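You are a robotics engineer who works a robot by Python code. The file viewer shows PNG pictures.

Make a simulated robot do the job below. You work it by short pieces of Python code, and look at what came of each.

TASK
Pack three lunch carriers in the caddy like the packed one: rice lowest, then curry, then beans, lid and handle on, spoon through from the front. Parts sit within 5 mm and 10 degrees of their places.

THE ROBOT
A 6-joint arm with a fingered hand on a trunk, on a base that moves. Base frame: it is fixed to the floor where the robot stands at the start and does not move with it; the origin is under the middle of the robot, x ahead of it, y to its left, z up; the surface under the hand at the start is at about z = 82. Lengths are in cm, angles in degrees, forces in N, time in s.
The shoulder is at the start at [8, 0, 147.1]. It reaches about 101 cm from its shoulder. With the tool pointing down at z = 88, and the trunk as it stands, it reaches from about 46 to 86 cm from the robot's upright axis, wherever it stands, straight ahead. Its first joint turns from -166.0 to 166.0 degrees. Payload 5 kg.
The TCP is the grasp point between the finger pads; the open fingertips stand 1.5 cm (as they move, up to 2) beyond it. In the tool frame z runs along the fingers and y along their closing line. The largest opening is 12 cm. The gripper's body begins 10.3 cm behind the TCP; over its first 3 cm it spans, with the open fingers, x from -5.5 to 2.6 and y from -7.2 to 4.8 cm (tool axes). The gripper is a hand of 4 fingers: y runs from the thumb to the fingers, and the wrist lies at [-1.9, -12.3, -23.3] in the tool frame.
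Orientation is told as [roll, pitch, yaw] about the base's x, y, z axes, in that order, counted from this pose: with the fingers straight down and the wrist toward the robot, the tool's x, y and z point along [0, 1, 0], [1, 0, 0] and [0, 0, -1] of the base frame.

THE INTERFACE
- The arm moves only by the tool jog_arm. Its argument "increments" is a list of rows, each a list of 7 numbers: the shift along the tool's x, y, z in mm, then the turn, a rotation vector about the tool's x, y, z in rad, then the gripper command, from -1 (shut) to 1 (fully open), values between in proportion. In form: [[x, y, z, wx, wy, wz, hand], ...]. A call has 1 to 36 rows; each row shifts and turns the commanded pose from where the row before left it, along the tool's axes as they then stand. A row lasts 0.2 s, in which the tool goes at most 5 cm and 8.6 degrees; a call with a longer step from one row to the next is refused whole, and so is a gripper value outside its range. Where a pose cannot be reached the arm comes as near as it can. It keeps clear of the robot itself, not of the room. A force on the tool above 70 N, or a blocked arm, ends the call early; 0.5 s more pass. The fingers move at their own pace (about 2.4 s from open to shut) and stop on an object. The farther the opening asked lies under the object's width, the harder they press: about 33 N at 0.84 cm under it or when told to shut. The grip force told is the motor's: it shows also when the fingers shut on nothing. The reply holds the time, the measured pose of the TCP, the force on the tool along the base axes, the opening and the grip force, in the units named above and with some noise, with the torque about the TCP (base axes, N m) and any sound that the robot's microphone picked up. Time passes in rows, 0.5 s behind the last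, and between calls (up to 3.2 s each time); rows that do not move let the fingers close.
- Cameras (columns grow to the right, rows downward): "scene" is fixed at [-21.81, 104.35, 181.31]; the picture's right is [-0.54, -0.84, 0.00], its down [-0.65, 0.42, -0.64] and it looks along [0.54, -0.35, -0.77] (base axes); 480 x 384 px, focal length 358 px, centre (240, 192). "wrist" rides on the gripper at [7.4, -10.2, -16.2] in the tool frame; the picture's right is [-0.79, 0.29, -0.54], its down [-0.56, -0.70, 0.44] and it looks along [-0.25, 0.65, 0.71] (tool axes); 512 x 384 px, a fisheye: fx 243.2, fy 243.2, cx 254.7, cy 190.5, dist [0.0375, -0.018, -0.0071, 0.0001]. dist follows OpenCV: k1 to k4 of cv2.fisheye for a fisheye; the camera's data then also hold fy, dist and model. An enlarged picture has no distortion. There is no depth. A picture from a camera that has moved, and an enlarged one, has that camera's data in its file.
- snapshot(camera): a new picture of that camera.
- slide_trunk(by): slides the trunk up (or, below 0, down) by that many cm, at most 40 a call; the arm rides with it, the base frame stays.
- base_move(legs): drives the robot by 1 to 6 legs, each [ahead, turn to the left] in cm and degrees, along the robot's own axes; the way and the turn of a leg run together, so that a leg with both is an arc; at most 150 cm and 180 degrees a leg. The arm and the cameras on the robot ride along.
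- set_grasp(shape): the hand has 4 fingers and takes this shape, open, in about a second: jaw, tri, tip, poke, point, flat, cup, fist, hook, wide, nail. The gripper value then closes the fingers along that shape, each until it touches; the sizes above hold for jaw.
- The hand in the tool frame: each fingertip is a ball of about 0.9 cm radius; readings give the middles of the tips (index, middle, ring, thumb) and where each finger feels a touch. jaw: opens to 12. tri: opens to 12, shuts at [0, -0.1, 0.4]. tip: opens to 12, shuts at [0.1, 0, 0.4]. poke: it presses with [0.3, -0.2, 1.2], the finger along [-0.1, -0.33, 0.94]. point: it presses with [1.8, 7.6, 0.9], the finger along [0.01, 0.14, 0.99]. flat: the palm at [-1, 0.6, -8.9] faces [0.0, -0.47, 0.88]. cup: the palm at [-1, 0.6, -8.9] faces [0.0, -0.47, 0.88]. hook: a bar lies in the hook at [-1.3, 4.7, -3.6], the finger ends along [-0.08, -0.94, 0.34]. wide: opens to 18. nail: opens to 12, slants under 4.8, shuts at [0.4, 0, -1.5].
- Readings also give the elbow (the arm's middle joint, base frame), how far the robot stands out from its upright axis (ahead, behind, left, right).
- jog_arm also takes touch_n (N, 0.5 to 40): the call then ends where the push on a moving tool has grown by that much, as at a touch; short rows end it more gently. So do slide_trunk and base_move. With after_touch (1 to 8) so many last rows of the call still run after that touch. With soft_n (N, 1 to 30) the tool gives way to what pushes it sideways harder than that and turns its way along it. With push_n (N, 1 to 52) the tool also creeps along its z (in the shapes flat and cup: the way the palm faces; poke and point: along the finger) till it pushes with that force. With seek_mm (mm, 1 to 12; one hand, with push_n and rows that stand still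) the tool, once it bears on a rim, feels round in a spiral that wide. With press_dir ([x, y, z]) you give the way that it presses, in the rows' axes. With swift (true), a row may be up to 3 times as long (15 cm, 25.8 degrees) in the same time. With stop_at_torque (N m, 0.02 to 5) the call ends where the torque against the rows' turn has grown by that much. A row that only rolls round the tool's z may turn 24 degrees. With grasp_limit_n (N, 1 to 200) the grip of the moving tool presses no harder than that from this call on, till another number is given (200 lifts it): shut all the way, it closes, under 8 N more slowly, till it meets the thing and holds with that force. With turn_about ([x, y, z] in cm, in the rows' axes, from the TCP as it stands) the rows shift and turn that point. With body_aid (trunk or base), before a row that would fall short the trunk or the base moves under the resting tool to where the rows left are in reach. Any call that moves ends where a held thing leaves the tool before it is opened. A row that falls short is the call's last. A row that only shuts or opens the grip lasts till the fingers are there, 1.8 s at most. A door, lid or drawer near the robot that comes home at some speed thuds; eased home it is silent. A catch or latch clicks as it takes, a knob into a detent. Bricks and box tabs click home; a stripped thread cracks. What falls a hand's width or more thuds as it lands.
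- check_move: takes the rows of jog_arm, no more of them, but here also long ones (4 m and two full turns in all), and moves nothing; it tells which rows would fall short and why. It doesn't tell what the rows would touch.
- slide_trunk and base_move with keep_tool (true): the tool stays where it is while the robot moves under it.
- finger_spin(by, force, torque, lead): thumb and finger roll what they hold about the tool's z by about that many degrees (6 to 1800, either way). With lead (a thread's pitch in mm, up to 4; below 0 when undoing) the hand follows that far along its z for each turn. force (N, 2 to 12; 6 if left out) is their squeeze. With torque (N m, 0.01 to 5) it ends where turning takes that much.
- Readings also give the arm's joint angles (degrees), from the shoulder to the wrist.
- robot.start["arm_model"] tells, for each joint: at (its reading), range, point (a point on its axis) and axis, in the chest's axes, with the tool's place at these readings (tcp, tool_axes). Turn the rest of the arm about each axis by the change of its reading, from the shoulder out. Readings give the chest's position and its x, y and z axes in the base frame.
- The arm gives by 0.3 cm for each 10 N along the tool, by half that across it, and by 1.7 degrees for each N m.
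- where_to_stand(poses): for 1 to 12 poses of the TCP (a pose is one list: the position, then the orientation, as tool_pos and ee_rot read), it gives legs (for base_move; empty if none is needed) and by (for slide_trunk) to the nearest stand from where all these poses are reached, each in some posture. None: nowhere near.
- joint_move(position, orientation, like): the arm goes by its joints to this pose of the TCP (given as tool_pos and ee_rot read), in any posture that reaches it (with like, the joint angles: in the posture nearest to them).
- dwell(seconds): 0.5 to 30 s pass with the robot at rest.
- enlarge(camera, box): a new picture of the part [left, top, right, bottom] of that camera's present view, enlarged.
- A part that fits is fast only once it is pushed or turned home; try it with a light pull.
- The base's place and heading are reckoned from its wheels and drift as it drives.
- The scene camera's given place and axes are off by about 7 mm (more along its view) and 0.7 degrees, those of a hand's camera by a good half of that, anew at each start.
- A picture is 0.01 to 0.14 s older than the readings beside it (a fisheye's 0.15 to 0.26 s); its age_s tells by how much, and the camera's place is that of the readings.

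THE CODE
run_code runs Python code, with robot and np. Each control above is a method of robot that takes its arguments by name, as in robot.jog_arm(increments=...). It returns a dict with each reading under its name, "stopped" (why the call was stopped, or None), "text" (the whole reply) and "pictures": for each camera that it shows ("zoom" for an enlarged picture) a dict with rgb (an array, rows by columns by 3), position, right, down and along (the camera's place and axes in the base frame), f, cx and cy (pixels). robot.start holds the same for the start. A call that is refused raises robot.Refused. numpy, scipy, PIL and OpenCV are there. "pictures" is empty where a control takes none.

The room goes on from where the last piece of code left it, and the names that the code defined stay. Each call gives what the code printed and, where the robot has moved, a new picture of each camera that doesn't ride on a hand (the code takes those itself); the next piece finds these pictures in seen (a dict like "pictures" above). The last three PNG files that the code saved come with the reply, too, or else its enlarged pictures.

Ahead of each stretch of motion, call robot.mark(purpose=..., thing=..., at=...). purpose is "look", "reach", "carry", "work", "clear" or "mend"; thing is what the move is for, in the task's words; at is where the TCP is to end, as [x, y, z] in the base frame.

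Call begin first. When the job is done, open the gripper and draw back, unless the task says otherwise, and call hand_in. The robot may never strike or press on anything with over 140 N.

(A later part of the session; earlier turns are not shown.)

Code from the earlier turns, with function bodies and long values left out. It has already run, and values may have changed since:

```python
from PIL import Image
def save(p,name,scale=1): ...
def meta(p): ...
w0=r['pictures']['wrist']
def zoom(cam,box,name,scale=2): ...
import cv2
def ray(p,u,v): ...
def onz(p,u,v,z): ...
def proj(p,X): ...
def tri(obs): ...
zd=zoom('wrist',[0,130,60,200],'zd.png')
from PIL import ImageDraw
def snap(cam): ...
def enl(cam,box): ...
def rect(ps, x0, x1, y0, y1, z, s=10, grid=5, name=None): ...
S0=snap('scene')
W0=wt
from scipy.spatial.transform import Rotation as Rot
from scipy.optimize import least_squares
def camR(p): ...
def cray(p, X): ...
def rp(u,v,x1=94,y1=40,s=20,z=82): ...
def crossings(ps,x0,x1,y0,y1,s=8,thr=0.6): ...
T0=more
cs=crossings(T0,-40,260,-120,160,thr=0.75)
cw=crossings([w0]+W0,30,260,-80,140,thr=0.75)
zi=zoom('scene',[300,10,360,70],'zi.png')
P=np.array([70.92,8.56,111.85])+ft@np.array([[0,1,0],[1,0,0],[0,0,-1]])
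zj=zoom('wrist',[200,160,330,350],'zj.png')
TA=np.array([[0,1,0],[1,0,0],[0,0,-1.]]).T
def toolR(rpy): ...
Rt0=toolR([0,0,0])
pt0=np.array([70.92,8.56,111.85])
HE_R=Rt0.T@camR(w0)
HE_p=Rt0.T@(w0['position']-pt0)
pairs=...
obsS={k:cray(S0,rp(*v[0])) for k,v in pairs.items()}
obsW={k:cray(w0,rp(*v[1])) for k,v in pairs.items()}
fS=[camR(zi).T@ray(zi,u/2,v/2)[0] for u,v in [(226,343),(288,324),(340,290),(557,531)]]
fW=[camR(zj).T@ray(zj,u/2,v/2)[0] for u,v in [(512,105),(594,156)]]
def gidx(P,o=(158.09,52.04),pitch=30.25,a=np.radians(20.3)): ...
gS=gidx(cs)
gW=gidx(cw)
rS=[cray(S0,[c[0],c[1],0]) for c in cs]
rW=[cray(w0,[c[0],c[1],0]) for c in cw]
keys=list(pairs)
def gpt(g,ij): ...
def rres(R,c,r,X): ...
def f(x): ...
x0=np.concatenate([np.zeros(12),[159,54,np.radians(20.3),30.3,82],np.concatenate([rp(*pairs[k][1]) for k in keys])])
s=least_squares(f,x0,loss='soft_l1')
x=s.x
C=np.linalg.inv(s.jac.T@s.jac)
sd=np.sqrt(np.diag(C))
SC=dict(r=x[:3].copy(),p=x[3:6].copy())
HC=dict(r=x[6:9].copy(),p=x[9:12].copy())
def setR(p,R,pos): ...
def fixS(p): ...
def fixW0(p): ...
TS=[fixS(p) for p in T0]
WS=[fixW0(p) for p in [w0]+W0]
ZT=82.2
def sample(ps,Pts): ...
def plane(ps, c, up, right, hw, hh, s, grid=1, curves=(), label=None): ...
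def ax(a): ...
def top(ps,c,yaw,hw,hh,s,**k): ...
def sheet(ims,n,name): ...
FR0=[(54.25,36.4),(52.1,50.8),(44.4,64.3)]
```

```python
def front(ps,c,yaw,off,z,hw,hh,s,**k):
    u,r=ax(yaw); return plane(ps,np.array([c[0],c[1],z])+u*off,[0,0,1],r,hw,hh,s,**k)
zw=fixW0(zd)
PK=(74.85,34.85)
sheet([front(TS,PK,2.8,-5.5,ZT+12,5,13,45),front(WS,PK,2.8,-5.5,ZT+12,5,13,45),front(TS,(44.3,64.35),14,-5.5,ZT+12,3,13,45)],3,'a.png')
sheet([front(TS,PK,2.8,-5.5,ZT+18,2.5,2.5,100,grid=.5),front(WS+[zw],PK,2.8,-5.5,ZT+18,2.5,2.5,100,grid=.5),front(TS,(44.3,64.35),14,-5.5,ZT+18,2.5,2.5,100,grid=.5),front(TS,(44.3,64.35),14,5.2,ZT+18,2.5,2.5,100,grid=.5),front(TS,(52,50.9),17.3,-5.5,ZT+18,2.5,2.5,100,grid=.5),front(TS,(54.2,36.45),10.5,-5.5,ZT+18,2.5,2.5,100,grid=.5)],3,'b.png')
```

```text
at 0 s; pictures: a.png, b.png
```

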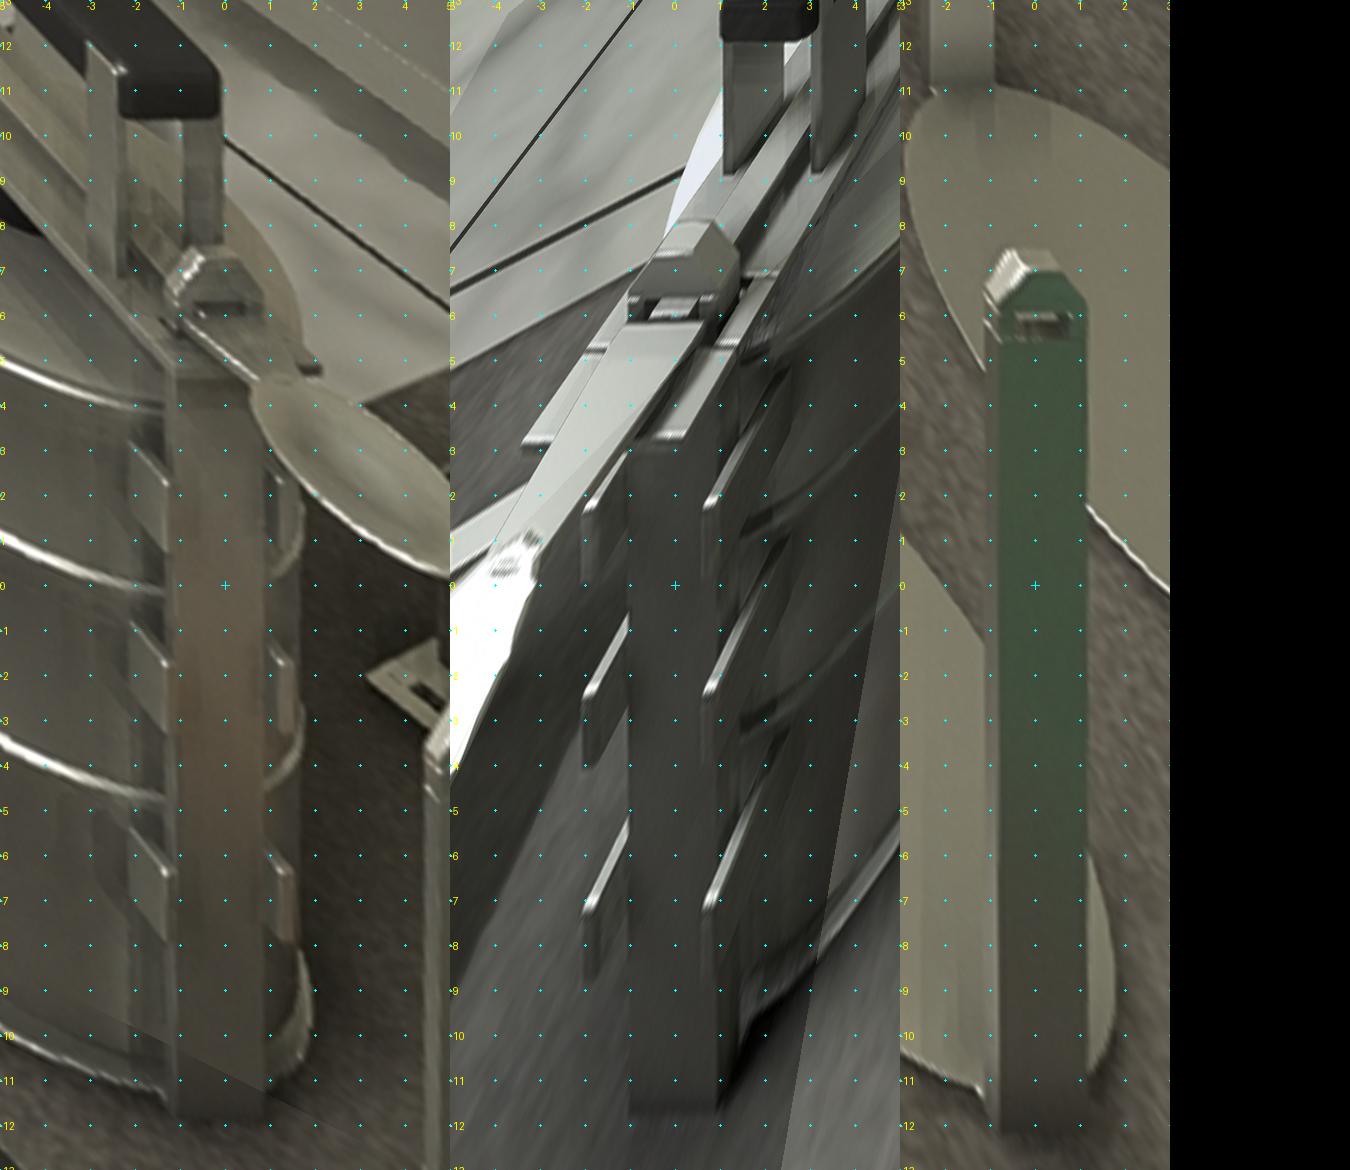

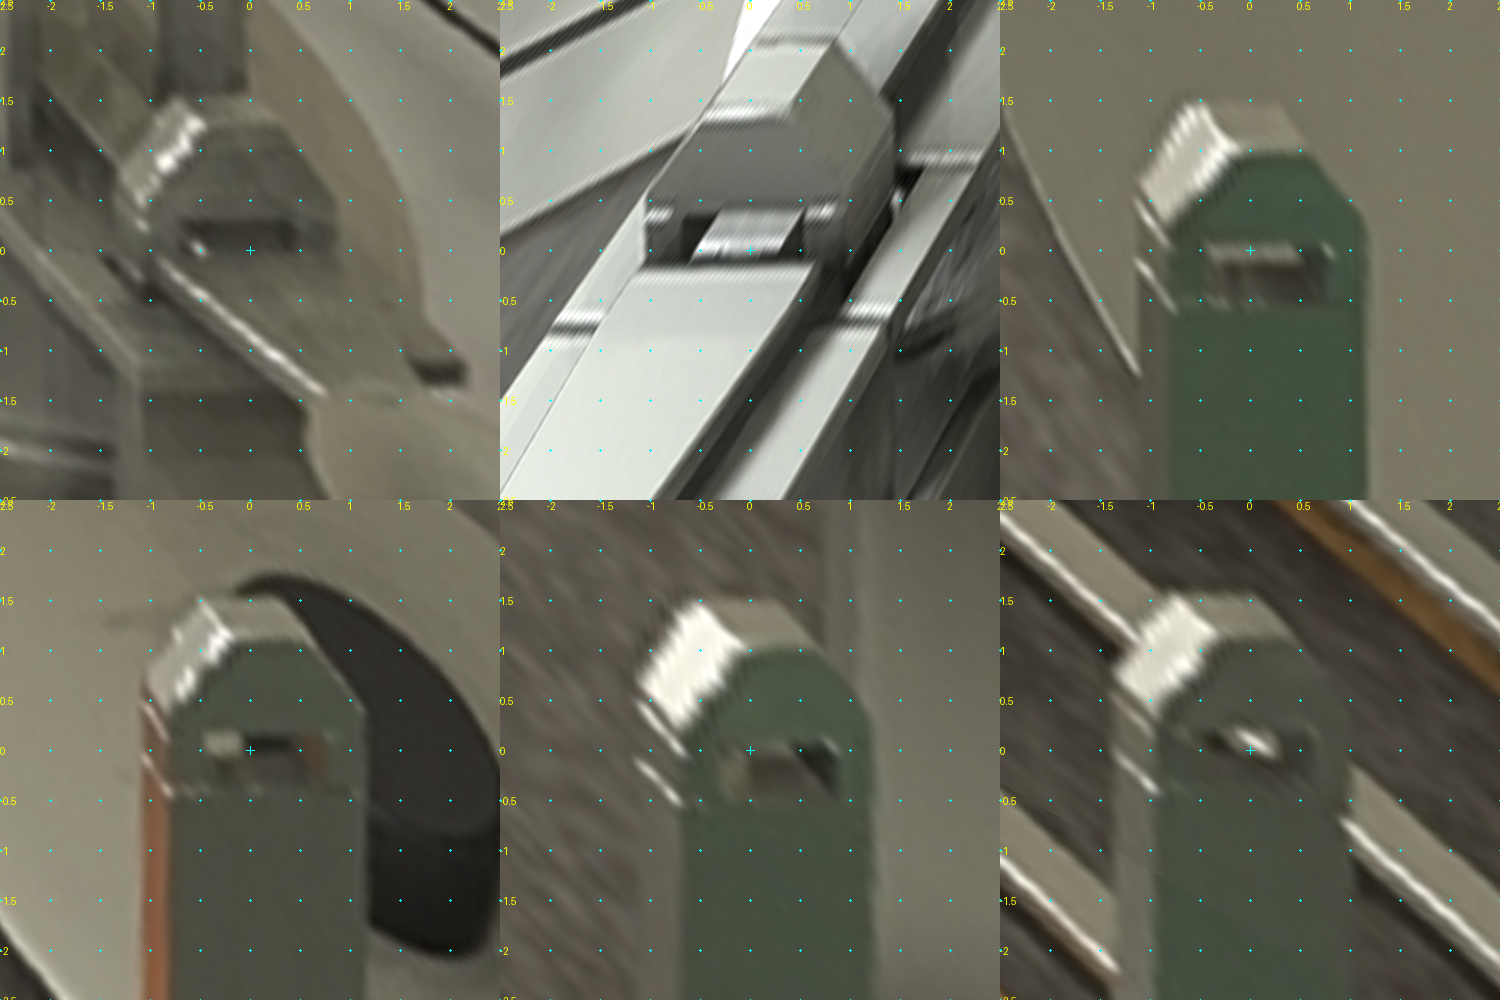

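```python
AM=robot.start['arm_model']; JI=[0,1,3,4,5,6]
JP=np.array(AM['point'])[JI]; JA=np.array(AM['axis'])[JI]; JA/=np.linalg.norm(JA,axis=1,keepdims=True); JQ=np.array(AM['at'])[JI]; JR=np.array(AM['range'])[JI]
M_R=np.array(AM['tool_axes']).T; M_p=np.array(AM['tcp'])
def rotm(a,deg):
    t=np.radians(deg);K=np.array([[0,-a[2],a[1]],[a[2],0,-a[0]],[-a[1],a[0],0]]);return np.eye(3)+np.sin(t)*K+(1-np.cos(t))*K@K
def Rz(d): return rotm([0,0,1],d)
def fk(q):
    R=np.eye(3);p=np.zeros(3);pts=[]
    for i in range(6):
        pts.append(R@JP[i]+p); Ri=rotm(JA[i],q[i]-JQ[i]); p=p+R@(JP[i]-Ri@JP[i]); R=R@Ri
    return R@M_R,R@M_p+p,pts
WOFF=M_R.T@(JP[4]-M_p); FLA=M_R.T@JA[5]; L1=np.linalg.norm(JP[2]-JP[1]); L2=np.linalg.norm(JP[4]-JP[2])
def sang(a,b,n):
    a=a-n*(a@n);b=b-n*(b@n);return np.degrees(np.arctan2(n@np.cross(a,b),a@b))
def ik(R,p):  # chest frame
    w=p+R@WOFF-JP[1]; d=np.linalg.norm(w); h=np.hypot(w[0],w[1])
    if d>L1+L2-.05 or d<abs(L1-L2)+1: return None
    q1=-np.degrees(np.arctan2(w[1],w[0])); bend=np.degrees(np.arccos((d*d-L1*L1-L2*L2)/(2*L1*L2)))
    a=np.degrees(np.arctan2(h,-w[2])-np.arccos((d*d+L1*L1-L2*L2)/(2*d*L1)))
    q2=a-5.42;q4=bend+11.92
    R3=rotm(JA[0],q1-JQ[0])@rotm(JA[1],q2-JQ[1])@rotm(JA[2],q4-JQ[2]); E=R3.T@R@M_R.T
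    f=E@JA[5]; q6=-np.degrees(np.arccos(np.clip(f@JA[3],-1,1))); R6=rotm(JA[4],q6-JQ[4])
    d5=sang(R6@JA[5],f,JA[3]); R7=(rotm(JA[3],d5)@R6).T@E; v=np.cross(JA[5],[0,1,0]); d7=sang(v,R7@v,JA[5])
    wrap=lambda a:(a+180)%360-180
    return np.array([q1,q2,q4,wrap(JQ[3]+d5),q6,wrap(JQ[5]+d7)])
print(ik(Rt0,pt0-[0.08,0,147.09]),WOFF,FLA,L1,L2)
q=np.array([-20,40,80,30,-80,60.]);R,p,_=fk(q);print(ik(R,p))
H={'R':6.25,'C':4.7,'B':4.1}
g={'R1':(69.8,8.74,36.7),'R2':(53.4,101.4,0),'R3':(45.5,81.3,15),'C1':(62.4,71.2,40),'C2':(31.1,76.6,-3),'C3':(12.2,86.5,0),'B1':(57.2,86.8,3),'B2':(38.4,96.5,40),'B3':(17.5,71.9,45)}
TIN={}
for k,v in g.items():
    z=ZT+H[k[0]]; o=TS[0]['position']
    c=np.array([v[0],v[1],z]) if k=='R1' else o+(np.array([v[0],v[1],ZT])-o)*(z-o[2])/(ZT-o[2])
    TIN[k]=[c[0],c[1],v[2]]
def circ(c,r,n=60,a0=0,a1=360): a=np.radians(np.linspace(a0,a1,n)); return np.asarray(c)+r*np.stack([np.cos(a),np.sin(a),0*a],-1)
def tincurves(c,yaw,h,zb):
    u,r=ax(yaw); C=np.array([c[0],c[1],zb+h]); cv_=[circ(C,5.0),circ(C-[0,0,h],5.0)]
    for su in(1,-1):
        for sr in(1,-1): cv_.append(np.array([C+su*u*4.9+sr*r*1.275-[0,0,.75],C+su*u*5.75+sr*r*1.275-[0,0,.75]]))
    return cv_
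sheet([top(TS,[v[0],v[1],ZT+H[k[0]]],v[2],7.5,7.5,35,curves=tincurves(v,v[2],H[k[0]],ZT),label=k) for k,v in TIN.items()],3,'a.png')
```

```text
[ -7.46  30.63 103.98  -4.53 -97.82   5.34] [ -1.94 -12.3  -23.3 ] [-0.   0.6  0.8] 40.89056370362238 34.21065038843898
[-20.    40.01  80.    30.   -80.01  60.  ]
at 0 s; pictures: a.png
```

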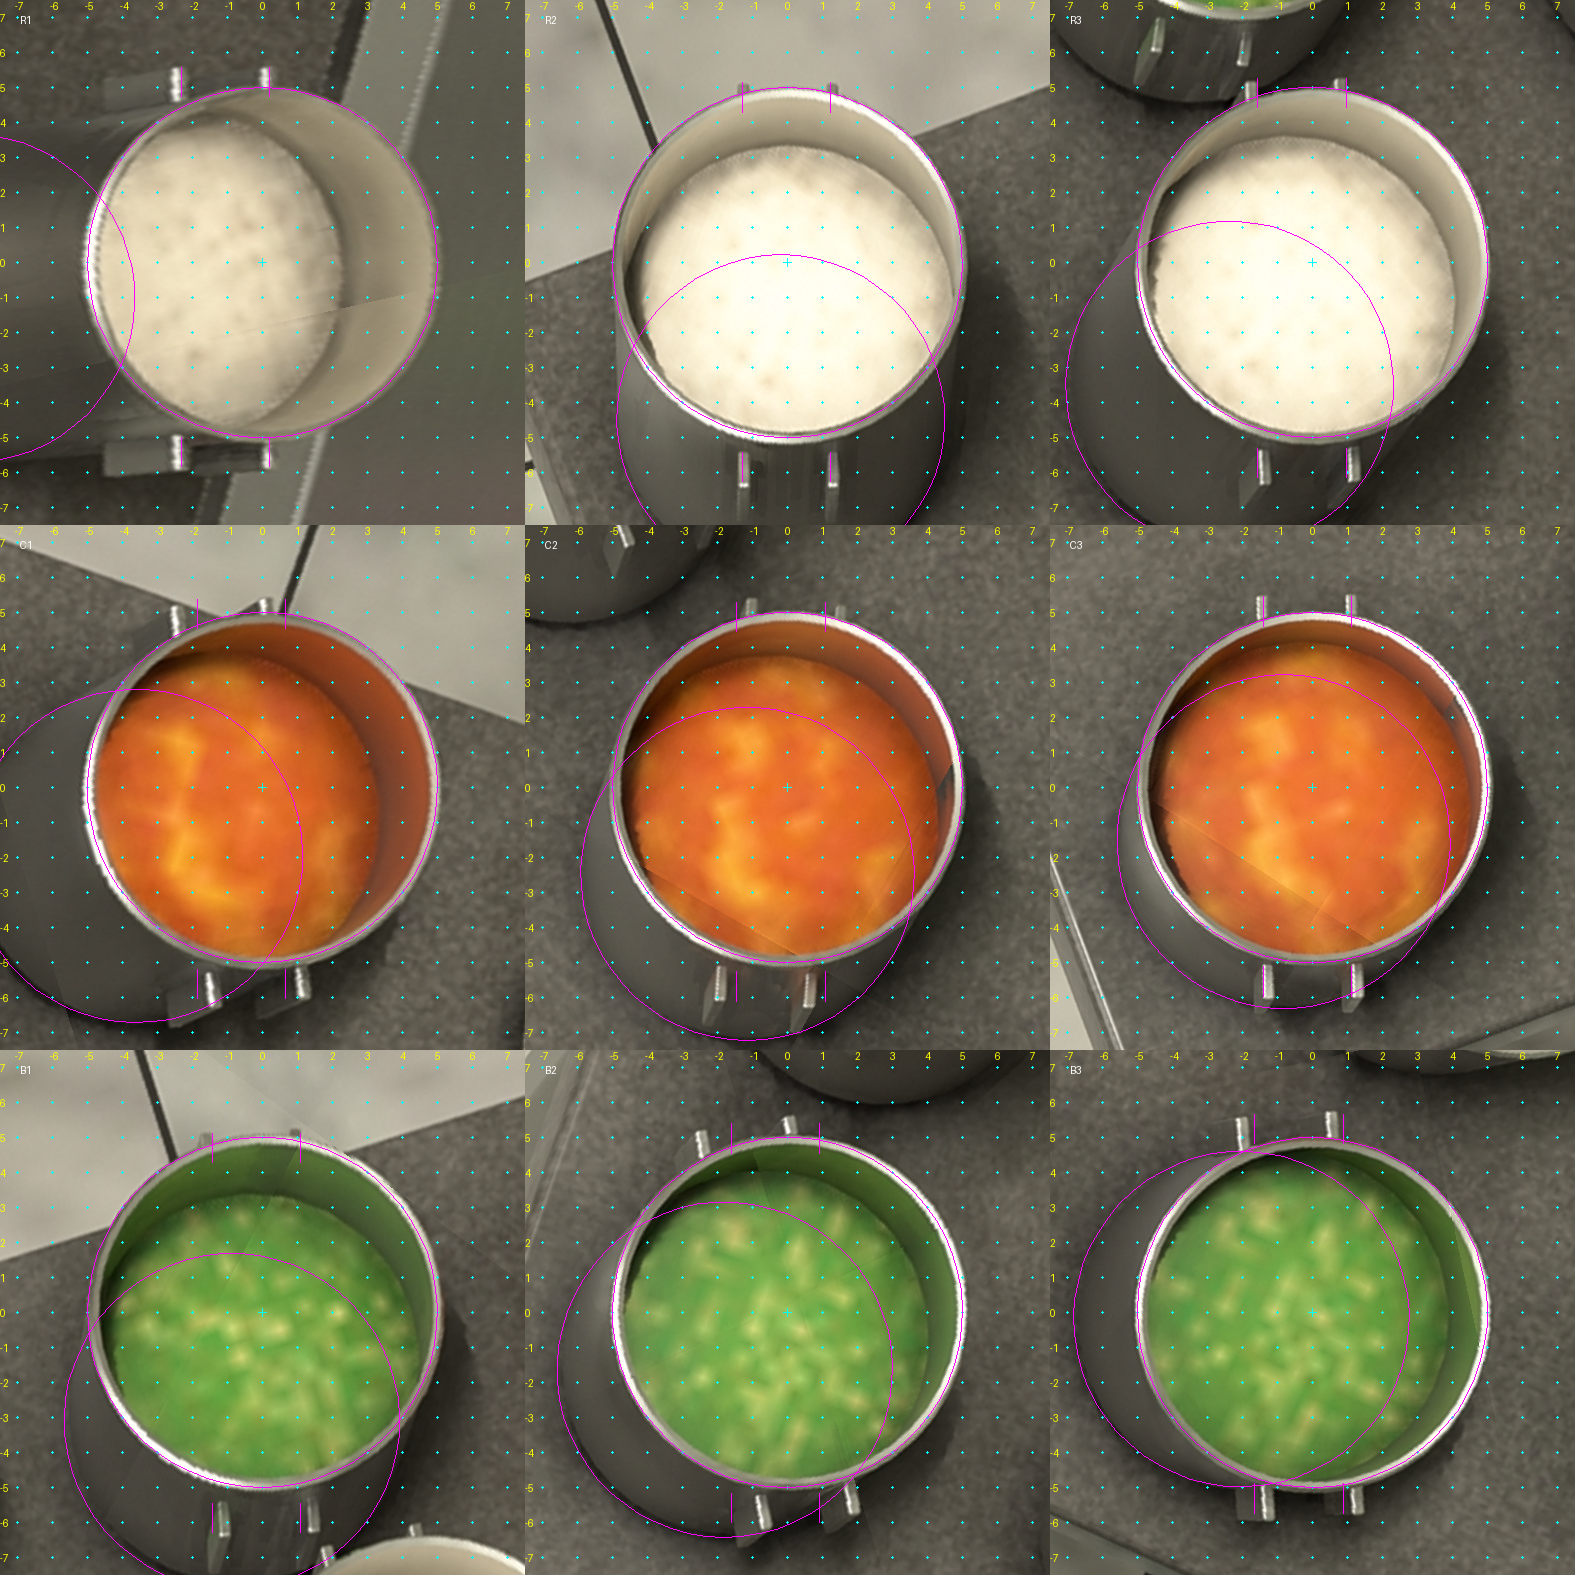

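```python
for k,y in dict(R1=36.7,R2=.1,R3=17.0,C1=45.3,C2=-7.5,C3=.9,B1=5.6,B2=49.5,B3=48.9).items(): TIN[k][2]=y
FRM={'F1':[54.2,36.47,10.5],'F2':[51.95,50.8,17.3],'F3':[44.3,64.3,14.0]}
LID={'L1':[56.4,1.9,0],'L2':[44.2,-2.2,0],'L3':[64.4,56.2,0]}
HAN={'H1':[81.9,16.4,112],'H2':[45.1,16.2,20],'H3':[66.8,45.5,21]}
SPO={'S1':[58.47,14.54,20.5],'S2':[56.91,18.82,20.5],'S3':[55.35,23.02,20.5]}
KAD={'K1':[37.4,29.3,16.5],'K2':[33.5,42.5,16.5],'K3':[29.6,55.3,16.5]}
U,Wv=ax(20.5)[0],-ax(20.5)[1]
def uw(c): c=np.array([c[0],c[1],0]); return np.array([c@U,c@Wv])
for D in (TIN,FRM,LID,HAN,SPO,KAD):
    for k,v in D.items(): print(k,np.round(v,2),uw(v))
def feas(sh,pos,yaw,head=20.5):
    Rb=Rz(head); q=ik(Rb.T@toolR([0,0,yaw]),Rb.T@(np.array(pos)-sh)+[7.99,0,0])
    if q is None: return -99
    return min((q-JR[:,0]).min(),(JR[:,1]-q).min(),q[2]-25)
for zs in (140,147,156):
  for z in (84,87,101,108,111):
    for side,nm in((-90,'wl'),):
        ok=[d for d in range(20,90) if feas(np.array([0,0,zs]),[d,-12.3,z],side,0)>2]
        print(zs,z,nm,ok[0],ok[-1])
```

```text
R1 [69.8   8.74 36.7 ] [ 68.44 -16.26]
R2 [ 48.63 101.6    0.1 ] [81.14 78.14]
R3 [41.23 82.77 17.  ] [67.61 63.09]
C1 [58.39 72.79 45.3 ] [80.18 47.73]
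C2 [28.58 77.93 -7.5 ] [54.06 62.99]
C3 [10.58 87.36  0.9 ] [40.5  78.13]
B1 [53.92 87.54  5.6 ] [81.16 63.11]
B2 [35.9  96.84 49.5 ] [67.54 78.13]
B3 [15.86 73.26 48.9 ] [40.51 63.06]
F1 [54.2  36.47 10.5 ] [63.54 15.18]
F2 [51.95 50.8  17.3 ] [66.45 29.39]
F3 [44.3 64.3 14. ] [64.01 44.71]
L1 [56.4  1.9  0. ] [ 53.49 -17.97]
L2 [44.2 -2.2  0. ] [ 40.63 -17.54]
L3 [64.4 56.2  0. ] [80.   30.09]
H1 [ 81.9  16.4 112. ] [ 82.46 -13.32]
H2 [45.1 16.2 20. ] [47.92 -0.62]
H3 [66.8 45.5 21. ] [78.5  19.22]
S1 [58.47 14.54 20.5 ] [59.86 -6.86]
S2 [56.91 18.82 20.5 ] [59.9 -2.3]
S3 [55.35 23.02 20.5 ] [59.91  2.18]
K1 [37.4 29.3 16.5] [45.29 14.35]
K2 [33.5 42.5 16.5] [46.26 28.08]
K3 [29.6 55.3 16.5] [47.09 41.43]
140 84 wl 20 68
140 87 wl 20 70
140 101 wl 63 74
140 108 wl 68 75
140 111 wl 70 76
147 84 wl 20 64
147 87 wl 20 66
147 101 wl 53 72
147 108 wl 63 74
147 111 wl 66 75
156 84 wl 20 58
156 87 wl 20 60
156 101 wl 20 69
156 108 wl 49 72
156 111 wl 55 73
at 0 s; pictures: none, as the robot has not moved
```

```python
def shp(u,w,z): return U*u+Wv*w+[0,0,z]
def best(u,w,pos,yaws,zs=(155.5,)):
    return max((feas(shp(u,w,z),pos,y),y,z) for y in yaws for z in zs)
def topz(u,w,pos,yaws,m=6):
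    for z in np.arange(156,120,-1.):
        for y in yaws:
            if feas(shp(u,w,z),pos,y)>m: return z,y
    return 0,0
print('stand A')
for u in (14,17,20,23):
    for w in (24,28,32,36,40,44):
        fr=[best(u,w,[v[0],v[1],107.2],[v[2]-90,v[2]+90]) for v in FRM.values()]
        tz={k:topz(u,w,[v[0],v[1],ZT+H[k[0]]-1.2],[v[2]-90,v[2]+90])[0] for k,v in TIN.items()}
        tz.update({k:topz(u,w,[v[0],v[1],86.8],[v[2]-90,v[2]+90])[0] for k,v in HAN.items()})
        print(u,w,[(round(a[0]),'l' if a[1]<0 else 'r') for a in fr],{k:int(v) for k,v in tz.items() if v<155})
print('stand C')
for u in (-6,-2,2,6,10):
    for w in (-5,0,5,10,15,20):
        sp=[topz(u,w,[v[0],v[1],84.3],[v[2]+90])[0] for v in SPO.values()]
        ins=[min(feas(shp(u,w,155.5),np.array([v[0],v[1],100.5])-ax(v[2])[0]*d,v[2]+90) for d in(9,23)) for v in FRM.values()]
        car=[min(feas(shp(u,w,155.5),[v[0],v[1],z],v[2]+90) for z in(102.8,106)) for v in list(FRM.values())+list(KAD.values())]
        print(u,w,sp,np.round(ins),np.round(car))
```

```text
stand A
14 24 [(-2, 'r'), (4, 'r'), (14, 'r')] {'R2': 0, 'R3': 152, 'C1': 137, 'B1': 129, 'B2': 0, 'H1': 137, 'H3': 149}
14 28 [(-2, 'l'), (2, 'r'), (11, 'r')] {'R2': 0, 'R3': 154, 'C1': 141, 'B1': 133, 'B2': 0, 'H1': 130, 'H3': 149}
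14 32 [(1, 'l'), (0, 'r'), (8, 'r')] {'R1': 151, 'R2': 122, 'C1': 144, 'B1': 136, 'B2': 128, 'H1': 0, 'H3': 149}
14 36 [(4, 'l'), (-1, 'l'), (6, 'r')] {'R1': 147, 'R2': 130, 'C1': 147, 'B1': 138, 'B2': 134, 'H1': 0, 'H3': 149}
14 40 [(7, 'l'), (2, 'l'), (3, 'r')] {'R1': 142, 'R2': 135, 'C1': 149, 'B1': 140, 'B2': 141, 'H1': 0, 'H3': 149}
14 44 [(10, 'l'), (4, 'l'), (1, 'r')] {'R1': 136, 'R2': 139, 'C1': 151, 'B1': 141, 'B2': 146, 'H1': 0, 'H3': 147}
17 24 [(-4, 'r'), (2, 'r'), (12, 'r')] {'R2': 0, 'C1': 143, 'B1': 137, 'B2': 0, 'H1': 143, 'H3': 153}
17 28 [(-3, 'l'), (0, 'r'), (9, 'r')] {'R2': 126, 'C1': 146, 'B1': 140, 'B2': 130, 'H1': 137, 'H3': 154}
17 32 [(0, 'l'), (-2, 'r'), (7, 'r')] {'R2': 133, 'C1': 149, 'B1': 142, 'B2': 136, 'H1': 129, 'H3': 154}
17 36 [(3, 'l'), (-3, 'l'), (4, 'r')] {'R1': 151, 'R2': 138, 'C1': 151, 'B1': 144, 'B2': 140, 'H1': 0, 'H3': 154}
17 40 [(6, 'l'), (0, 'l'), (1, 'r')] {'R1': 147, 'R2': 142, 'C1': 153, 'B1': 146, 'B2': 145, 'H1': 0, 'H3': 153}
17 44 [(9, 'l'), (3, 'l'), (-1, 'r')] {'R1': 141, 'R2': 145, 'B1': 146, 'B2': 149, 'H1': 0, 'H3': 152}
20 24 [(-6, 'r'), (0, 'r'), (11, 'r')] {'R2': 127, 'C1': 147, 'B1': 142, 'B2': 130, 'H1': 147}
20 28 [(-4, 'l'), (-2, 'r'), (8, 'r')] {'R2': 135, 'C1': 150, 'B1': 145, 'B2': 136, 'H1': 142}
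20 32 [(-1, 'l'), (-4, 'r'), (5, 'r')] {'R2': 140, 'C1': 153, 'B1': 147, 'B2': 141, 'H1': 136}
20 36 [(2, 'l'), (-4, 'l'), (2, 'r')] {'R1': 154, 'R2': 144, 'B1': 149, 'B2': 145, 'H1': 127}
20 40 [(5, 'l'), (-1, 'l'), (0, 'r')] {'R1': 150, 'R2': 147, 'B1': 150, 'B2': 148, 'H1': 0}
20 44 [(8, 'l'), (1, 'l'), (-3, 'r')] {'R1': 145, 'R2': 150, 'B1': 151, 'B2': 152, 'H1': 0}
23 24 [(-9, 'r'), (-2, 'r'), (10, 'r')] {'R2': 135, 'C1': 151, 'B1': 147, 'B2': 136, 'H1': 151}
23 28 [(-5, 'l'), (-4, 'r'), (7, 'r')] {'R2': 141, 'C1': 154, 'B1': 150, 'B2': 142, 'H1': 146}
23 32 [(-2, 'l'), (-6, 'r'), (4, 'r')] {'R2': 145, 'B1': 151, 'B2': 146, 'H1': 141}
23 36 [(1, 'l'), (-6, 'l'), (1, 'r')] {'R2': 149, 'B1': 153, 'B2': 149, 'H1': 134}
23 40 [(4, 'l'), (-3, 'l'), (-2, 'r')] {'R1': 153, 'R2': 151, 'B1': 154, 'B2': 152, 'H1': 123}
23 44 [(8, 'l'), (0, 'l'), (-4, 'r')] {'R1': 148, 'R2': 154, 'H1': 0}
stand C
-6 -5 [np.float64(133.0), np.float64(135.0), np.float64(136.0)] [ 25. -99. -99.] [-99. -99. -99.  14.  24.  28.]
-6 0 [np.float64(130.0), np.float64(133.0), np.float64(135.0)] [ 21.   5. -99.] [-99. -99. -99.  10.  21.  32.]
-6 5 [np.float64(125.0), np.float64(129.0), np.float64(133.0)] [17. 13. -4.] [-99. -99. -99.   7.  17.  28.]
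-6 10 [0, np.float64(124.0), np.float64(129.0)] [14. 18. 14.] [-99. -99. -99.   4.  13.  24.]
-6 15 [0, 0, np.float64(123.0)] [11. 17. 22.] [-99. -99. -99.   2.  10.  20.]
-6 20 [0, 0, 0] [ 8. 13. 26.] [-99. -99. -99.  -0.   7.  16.]
-2 -5 [np.float64(142.0), np.float64(143.0), np.float64(144.0)] [ 24.  20. -99.] [ 20. -99. -99.  12.  22.  34.]
-2 0 [np.float64(139.0), np.float64(142.0), np.float64(143.0)] [20. 26.  9.] [ 22. -99. -99.   8.  18.  30.]
-2 5 [np.float64(136.0), np.float64(139.0), np.float64(141.0)] [16. 22. 22.] [ 22. -99. -99.   5.  15.  25.]
-2 10 [np.float64(131.0), np.float64(135.0), np.float64(139.0)] [12. 18. 31.] [ 20. -99. -99.   2.  11.  21.]
-2 15 [0, np.float64(130.0), np.float64(135.0)] [ 9. 15. 28.] [ 16. -99.  -2.  -1.   8.  18.]
-2 20 [0, 0, np.float64(130.0)] [ 5. 11. 24.] [  9. -99.   8.  -3.   5.  14.]
2 -5 [np.float64(148.0), np.float64(150.0), np.float64(150.0)] [23. 29. 13.] [ 25. -99. -99.  10.  21.  32.]
2 0 [np.float64(146.0), np.float64(148.0), np.float64(150.0)] [19. 25. 27.] [ 22.   7. -99.   6.  17.  28.]
2 5 [np.float64(144.0), np.float64(146.0), np.float64(148.0)] [15. 21. 35.] [19. 14.  4.  3. 13. 24.]
2 10 [np.float64(140.0), np.float64(143.0), np.float64(146.0)] [11. 17. 31.] [17. 18. 17. -1. 10. 20.]
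2 15 [np.float64(134.0), np.float64(139.0), np.float64(143.0)] [ 7. 13. 28.] [15. 20. 24. -4.  6. 16.]
2 20 [0, np.float64(134.0), np.float64(139.0)] [ 3. 10. 24.] [14. 20. 27. -6.  2. 12.]
6 -5 [np.float64(154.0), np.float64(155.0), np.float64(155.0)] [23. 28. 29.] [ 21.  21. -99.   9.  20.  30.]
6 0 [np.float64(152.0), np.float64(154.0), np.float64(155.0)] [19. 25. 38.] [18. 28. 14.  5. 16. 26.]
6 5 [np.float64(149.0), np.float64(152.0), np.float64(153.0)] [15. 21. 34.] [15. 24. 25.  1. 12. 22.]
6 10 [np.float64(146.0), np.float64(149.0), np.float64(151.0)] [10. 17. 31.] [12. 21. 31. -3.  8. 19.]
6 15 [np.float64(142.0), np.float64(146.0), np.float64(149.0)] [ 6. 13. 28.] [10. 18. 27. -6.  4. 15.]
6 20 [np.float64(136.0), np.float64(141.0), np.float64(145.0)] [ 1.  8. 24.] [ 9. 15. 23. -9.  1. 11.]
10 -5 [np.float64(156.0), np.float64(156.0), np.float64(156.0)] [22. 28. 39.] [18. 28. 18.  9. 19. 29.]
10 0 [np.float64(156.0), np.float64(156.0), np.float64(156.0)] [19. 25. 38.] [15. 24. 30.  4. 16. 25.]
10 5 [np.float64(154.0), np.float64(156.0), np.float64(156.0)] [15. 21. 34.] [12. 21. 32.  0. 12. 22.]
10 10 [np.float64(151.0), np.float64(154.0), np.float64(156.0)] [10. 17. 31.] [ 9. 17. 28. -4.  8. 18.]
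10 15 [np.float64(148.0), np.float64(151.0), np.float64(154.0)] [ 5. 13. 27.] [ 7. 14. 24. -8.  4. 14.]
10 20 [np.float64(143.0), np.float64(147.0), np.float64(151.0)] [-0.  8. 24.] [  5.  11.  20. -12.  -1.  10.]
at 0 s; pictures: none, as the robot has not moved
```

```python
rs=[robot.snapshot(camera='wrist') for _ in range(6)]
print(rs[0].keys()); print(rs[0]['text'])
for r in rs: print(r.get('tool_pos'),r.get('ee_rot'),r['pictures']['wrist']['position'],r['pictures']['wrist']['right'].tolist())
sheet([top(TS,list(U*30+Wv*30)[:2]+[0],20.5,75,70,7,grid=10)],1,'a.png')
sheet([top(TS,list(U*46+Wv*28)[:2]+[ZT+.5],16.5,25,10,28)],1,'b.png')
```

```text
dict_keys(['stopped', 'text', 'taken', 'pictures'])
taken
None None [ 60.76  16.06 128.12] [0.2883, -0.7892, 0.5422]
None None [ 60.76  16.06 128.12] [0.2883, -0.7892, 0.5422]
None None [ 60.76  16.06 128.12] [0.2883, -0.7892, 0.5422]
None None [ 60.76  16.06 128.12] [0.2883, -0.7892, 0.5422]
None None [ 60.76  16.06 128.12] [0.2883, -0.7892, 0.5422]
None None [ 60.76  16.06 128.12] [0.2883, -0.7892, 0.5422]
at 0 s; pictures: a.png, b.png
```

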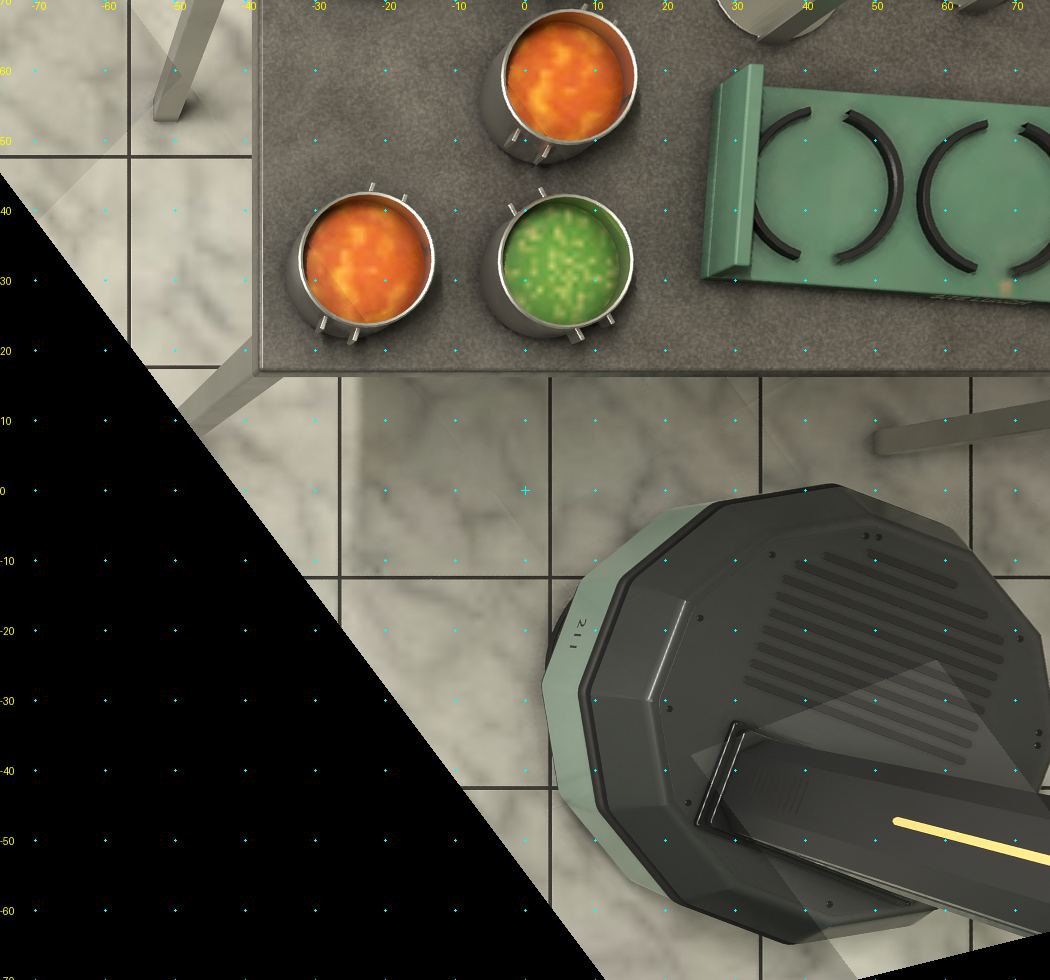

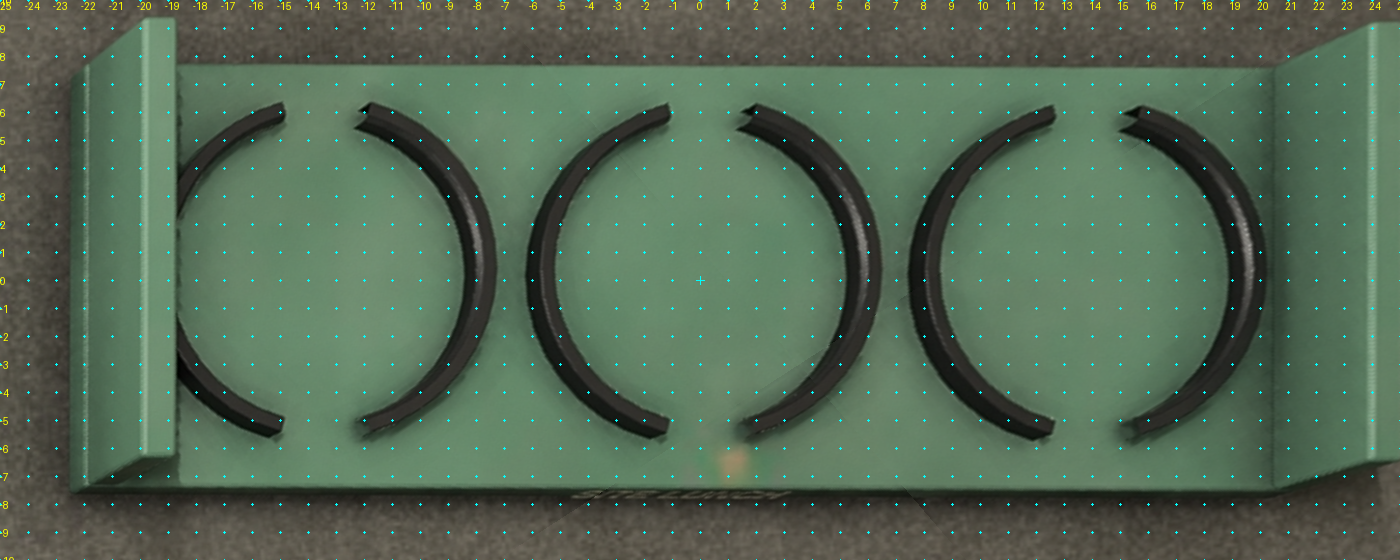

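```python
from scipy.spatial.transform import Slerp
GH={'R':4.85,'C':3.3,'B':2.9}      # TCP over the tin's bottom
XO={'R':-1.3,'C':-1.0,'B':-1.0}    # tin centre along tool x
def gpose(c,yaw,xo,z): 
    R=toolR([0,0,yaw]); return np.array([c[0],c[1],z])-R[:,0]*xo
sh0=np.array([8.07,0,147.09])
for k,v in FRM.items():
    y=v[2]+90
    print(k,[round(feas(sh0,gpose(v,y,-1.3,z),y,0),1) for z in (107,106.6,100,87.4)])
print('R1',[round(feas(sh0,gpose(TIN['R1'],-53.3,-1.3,z),-53.3,0),1) for z in (107,95,87)])
for u in (12,14,16,18):
    for w in (38,40,42,44,46):
        o=[]
        for z,xo in((106.7,-1.3),(105.2,-1)):
            o.append([max((round(feas(shp(u,w,156),gpose(v,v[2]+s,xo,z),v[2]+s)),n) for s,n in((-90,'l'),(90,'r'))) for v in FRM.values()])
        tz={k:max(topz(u,w,gpose(v,v[2]+s,XO[k[0]],ZT+GH[k[0]]),[v[2]+s])[0] for s in(90,-90)) for k,v in TIN.items() if k!='R1'}
        tz['H3']=topz(u,w,gpose(HAN['H3'],-69,-1,86.8),[-69])[0]
        print(u,w,' '.join('%d%s'%a for a in o[0]),'|',' '.join('%d%s'%a for a in o[1]),{k:int(v) for k,v in tz.items() if v<156})
```

```text
F1 [np.float64(6.8), np.float64(7.3), np.float64(14.7), np.float64(30.8)]
F2 [np.float64(16.8), np.float64(17.2), np.float64(24.8), np.float64(20.1)]
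F3 [np.float64(29.9), np.float64(30.3), np.float64(29.2), -99]
R1 [np.float64(9.6), np.float64(23.5), np.float64(34.3)]
12 38 9l 4l 6r | 10l 5l 8r {'R2': 130, 'C1': 143, 'B1': 137, 'B2': 135, 'H3': 144}
12 40 10l 5l 5r | 12l 7l 7r {'R2': 132, 'C1': 144, 'B1': 138, 'B2': 137, 'H3': 143}
12 42 12l 6l 4r | 13l 8l 6r {'R2': 134, 'C1': 145, 'B1': 138, 'B2': 139, 'H3': 143}
12 44 13l 8l 3r | 15l 9l 5r {'R2': 136, 'C1': 146, 'B1': 139, 'B2': 142, 'H3': 142}
12 46 15l 9l 2r | 16l 10l 4r {'R2': 138, 'C1': 147, 'B1': 139, 'B2': 144, 'H3': 141}
14 38 7l 3l 5r | 9l 4l 7r {'R2': 135, 'C1': 146, 'B1': 141, 'B2': 139, 'H3': 147}
14 40 9l 4l 4r | 11l 5l 6r {'R2': 137, 'C1': 147, 'B1': 142, 'B2': 141, 'H3': 147}
14 42 11l 5l 3r | 12l 7l 5r {'R2': 139, 'C1': 148, 'B1': 142, 'B2': 142, 'H3': 146}
14 44 12l 6l 2r | 14l 8l 4r {'R2': 141, 'C1': 149, 'B1': 143, 'B2': 144, 'H3': 146}
14 46 14l 8l 1r | 15l 9l 3r {'R2': 142, 'C1': 150, 'B1': 143, 'B2': 147, 'H3': 145}
16 38 7l 1l 4r | 8l 3l 6r {'R2': 140, 'C1': 149, 'B1': 145, 'B2': 142, 'H3': 150}
16 40 8l 2l 3r | 10l 4l 4r {'R2': 142, 'C1': 150, 'B1': 145, 'B2': 144, 'H3': 150}
16 42 10l 4l 1r | 11l 5l 3r {'R2': 143, 'C1': 151, 'B1': 146, 'B2': 146, 'H3': 150}
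16 44 11l 5l 0r | 13l 7l 2r {'R2': 145, 'C1': 152, 'B1': 146, 'B2': 147, 'H3': 149}
16 46 13l 7l -1r | 14l 8l 1r {'R2': 146, 'C1': 152, 'B1': 147, 'B2': 149, 'H3': 148}
18 38 6l 0l 3r | 7l 2l 5r {'R2': 144, 'C1': 152, 'B1': 148, 'B2': 146, 'H3': 153}
18 40 7l 1l 1r | 9l 3l 3r {'R2': 145, 'C1': 153, 'B1': 149, 'B2': 147, 'H3': 153}
18 42 9l 3l 0r | 11l 4l 2r {'R2': 147, 'C1': 154, 'B1': 149, 'B2': 148, 'H3': 153}
18 44 10l 4l -1r | 12l 6l 1r {'R2': 148, 'C1': 154, 'B1': 149, 'B2': 150, 'H3': 152}
18 46 12l 6l -2r | 14l 7l 0r {'R2': 149, 'C1': 155, 'B1': 150, 'B2': 151, 'H3': 151}
at 0 s; pictures: none, as the robot has not moved
```

```python
ST=dict(p=np.array([70.96,8.6,111.9]),R=toolR([0,0,0]),g=1.0,last=robot.start)
def asR(o): 
    o=np.asarray(o,float)
    return toolR([0,0,float(o)]) if o.ndim==0 else (toolR(o) if o.ndim==1 else o)
def plan(wps,v=4.0,w=8.0,blend=4.0,acc=3.0,grip=None,gspan=(0,1),p0=None,R0=None):
    P=[ST['p'] if p0 is None else p0]+[np.array(a[0],float) for a in wps]; Rs=[ST['R'] if R0 is None else R0]+[asR(a[1]) for a in wps]
    rv=[np.zeros(3)]
    for i in range(1,len(Rs)): rv.append(rv[-1]+Rot.from_matrix(Rs[i]@Rs[i-1].T).as_rotvec())
    n=len(P)-1; seg=[max(np.linalg.norm(P[i+1]-P[i]),1e-6) for i in range(n)]
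    sl=Slerp(np.arange(n+1),Rot.from_matrix(np.array(Rs)))
    pts=[];ts=[]
    bl=[0]+[min(wps[i-1][2] if len(wps[i-1])>2 else blend,seg[i-1]*.5,seg[i]*.5) for i in range(1,n)]+[0]
    for i in range(n):
        a=bl[i]/seg[i]; b=1-bl[i+1]/seg[i]
        for t in np.linspace(a,b,60,endpoint=(i==n-1)): pts.append(P[i]+(P[i+1]-P[i])*t); ts.append(i+t)
        if i<n-1 and bl[i+1]>0:
            c=bl[i+1]/seg[i+1]; A=P[i]+(P[i+1]-P[i])*b; C=P[i+1]+(P[i+2]-P[i+1])*c
            for t in np.linspace(0,1,30,endpoint=False):
                pts.append((1-t)**2*A+2*t*(1-t)*P[i+1]+t*t*C); ts.append((1-t)**2*(i+b)+2*t*(1-t)*(i+1)+t*t*(i+1+c))
    pts=np.array(pts);ts=np.clip(ts,0,n); RR=sl(ts)
    dc=np.maximum(np.linalg.norm(np.diff(pts,axis=0),axis=1)/v,np.degrees((RR[1:]*RR[:-1].inv()).magnitude())/w)+1e-9
    S=np.concatenate([[0],np.cumsum(dc)]); L=S[-1]
    N=1
    while True:
        k=np.arange(N)+.5; sp=np.minimum(1,np.minimum(k,N-k)/acc)
        if sp.sum()>=L: break
        N+=1
    s=np.cumsum(sp)/sp.sum()*L
    pp=np.stack([np.interp(s,S,pts[:,j]) for j in range(3)],-1); Rk=sl(np.clip(np.interp(s,S,ts),0,n)).as_matrix()
    g1=ST['g'] if grip is None else grip
    fr=np.clip(((np.arange(N)+1)/N-gspan[0])/max(gspan[1]-gspan[0],1e-6),0,1)
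    return [(pp[i],Rk[i],ST['g']+(g1-ST['g'])*fr[i]) for i in range(N)]
def torows(path):
    p,R=ST['p'],ST['R'];rows=[]
    for q,Q,g in path:
        rows.append([float(a) for a in list(R.T@(q-p)*10)+list(Rot.from_matrix(R.T@Q).as_rotvec())+[np.clip(g,-1,1)]]); p,R=q,Q
    return rows
def chest():
    r=ST['last']; return np.array(r['chest position']),np.array(r['chest axes']).T
def margins(path):
    c,A=chest(); m=[];el=[]
    for p,R,g in path:
        q=ik(A.T@R,A.T@(p-c))
        if q is None: m.append(-99); el.append(np.full(3,np.nan)); continue
        m.append(min((q-JR[:,0]).min(),(JR[:,1]-q).min(),q[2]-20)); el.append(c+A@fk(q)[2][2])
    return np.array(m),np.array(el)
def show(r):
    ST['last']=r
    e=np.array(r['tool_pos'])-ST['p']; er=np.degrees(Rot.from_matrix(toolR(r['ee_rot'])@ST['R'].T).as_rotvec())
    print('t',r['time'],'pos',r['tool_pos'],'rot',r['ee_rot'],'err',e,er,'F',r['ft_force'],'M',r['moment'],'w',r['gripper_width'],'gf',r['gripper_force'],'z_ch',r['chest position'][2],'STOP' if r['stopped'] else '',r['stopped'] or '')
    ex={k:v for k,v in r.items() if k not in robot.start and k not in('pictures','text')}
    if ex: print('   ',ex)
def run(path,minm=0.5,**kw):
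    m,el=margins(path)
    if m.min()<minm: print('margins',np.round(m)); raise RuntimeError('out of reach')
    for i in range(0,len(path),36):
        part=path[i:i+36]; r=robot.jog_arm(increments=torows(part),**kw)
        if r['stopped']:
            ST['p']=np.array(r['tool_pos']);ST['R']=toolR(r['ee_rot']);ST['g']=part[-1][2]; show(r); return r
        ST['p'],ST['R'],ST['g']=part[-1]
    show(r); return r
def go(wps,v=4.0,w=8.0,blend=4.0,acc=3.0,grip=None,gspan=(0,1),hold=0,**kw):
    path=plan(wps,v,w,blend,acc,grip,gspan); path+= [path[-1]]*hold
    return run(path,**kw)
VIEWS=[]
def wview(name,full=True):
    b=snap('wrist'); t=[]
    if full:
        for v in range(0,384,64):
            for u in range(0,512,64):
                if np.hypot(u+32-255,v+32-190)<265:
                    try: t.append(enl('wrist',[max(u-2,0),max(v-2,0),min(u+66,512),min(v+66,384)]))
                    except Exception as e: pass
    V=dict(name=name,base=b,tiles=t,read=ST['last'],stand=STAND[0],p=ST['p'].copy(),R=ST['R'].copy()); VIEWS.append(V); return V
STAND=[0]
VIEWS.append(dict(name='start',base=w0,tiles=W0,read=robot.start,stand=0,p=ST['p'].copy(),R=ST['R'].copy()))
y=TIN['R1'][2]-90
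pg=gpose(TIN['R1'],y,XO['R'],ZT+GH['R'])
robot.mark(purpose='reach',thing='rice tin',at=[float(a) for a in pg])
path=plan([(pg+[0,0,7],y)]); print(len(path),margins(path)[0].min()); print(robot.check_move(increments=torows(path))['text'])
r=run(path); print(r['text'])
V=wview('R1pre'); save(V['base'],'a.png',2); print(meta(V['base']))
```

```text
10 17.628866657311946
every row is in reach
fingertips at the last pose, as now bent (base frame): [[75.5, 4.5, 93.7], [73.8, 3.1, 93.6], [72.1, 1.8, 94.1], [66.7, 15.0, 93.9]]
t 2.5 pos [70.88, 9.48, 94.15] rot [-0.2, 0.2, -53.2] err [ 0.04 -0.04  0.1 ] [0.04 0.28 0.1 ] F [0.6, 1.0, 0.2] M [-0.02, 0.0, -0.04] w 11.96 gf 0.1 z_ch 147.09  
    {"joints allow a turn about the tool's z of": [50.0, -160.0]}
time: 2.5
tool_pos: [70.88, 9.48, 94.15]
ee_rot: [-0.2, 0.2, -53.2]
ft_force: [0.6, 1.0, 0.2]
moment: [-0.02, 0.0, -0.04]
gripper_width: 11.96
gripper_force: 0.1
shape: jaw
fingertips: [[0.87, 6.82, 0.42], [-1.4, 6.9, 0.5], [-3.58, 6.86, 0.02], [0.07, -6.9, 0.24]]
joint angles: [-18.6, 28.7, 0.0, 74.9, -34.8, -90.4, 67.3]
elbow: [29.76, 7.37, 113.35]
joints allow a turn about the tool's z of: [50.0, -160.0]
trunk travel left (down, up): [-75.0, 9.0]
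robot x, y, heading: [-0.02, 0.08, 0.2]
stands out: [76.9, 29.6, 33.8, 33.8]
chest position: [0.09, 0.01, 147.09]
chest axes: [[1.0, 0.0, -0.0001], [0.0, 1.0, 0.0], [0.0001, 0.0, 1.0]]
{'position': array([ 70.58,  22.05, 110.24]), 'right': array([-0.46, -0.7 ,  0.54]), 'down': array([-0.87,  0.23, -0.44]), 'along': array([ 0.19, -0.67, -0.71]), 'f': 243.2, 'cx': 254.7, 'cy': 190.5, 'fy': 243.2, 'dist': array([ 0.04, -0.02, -0.01,  0.  ]), 'model': 'fisheye', 'age_s': 0.172}
at 2 s; pictures: scene, a.png
```

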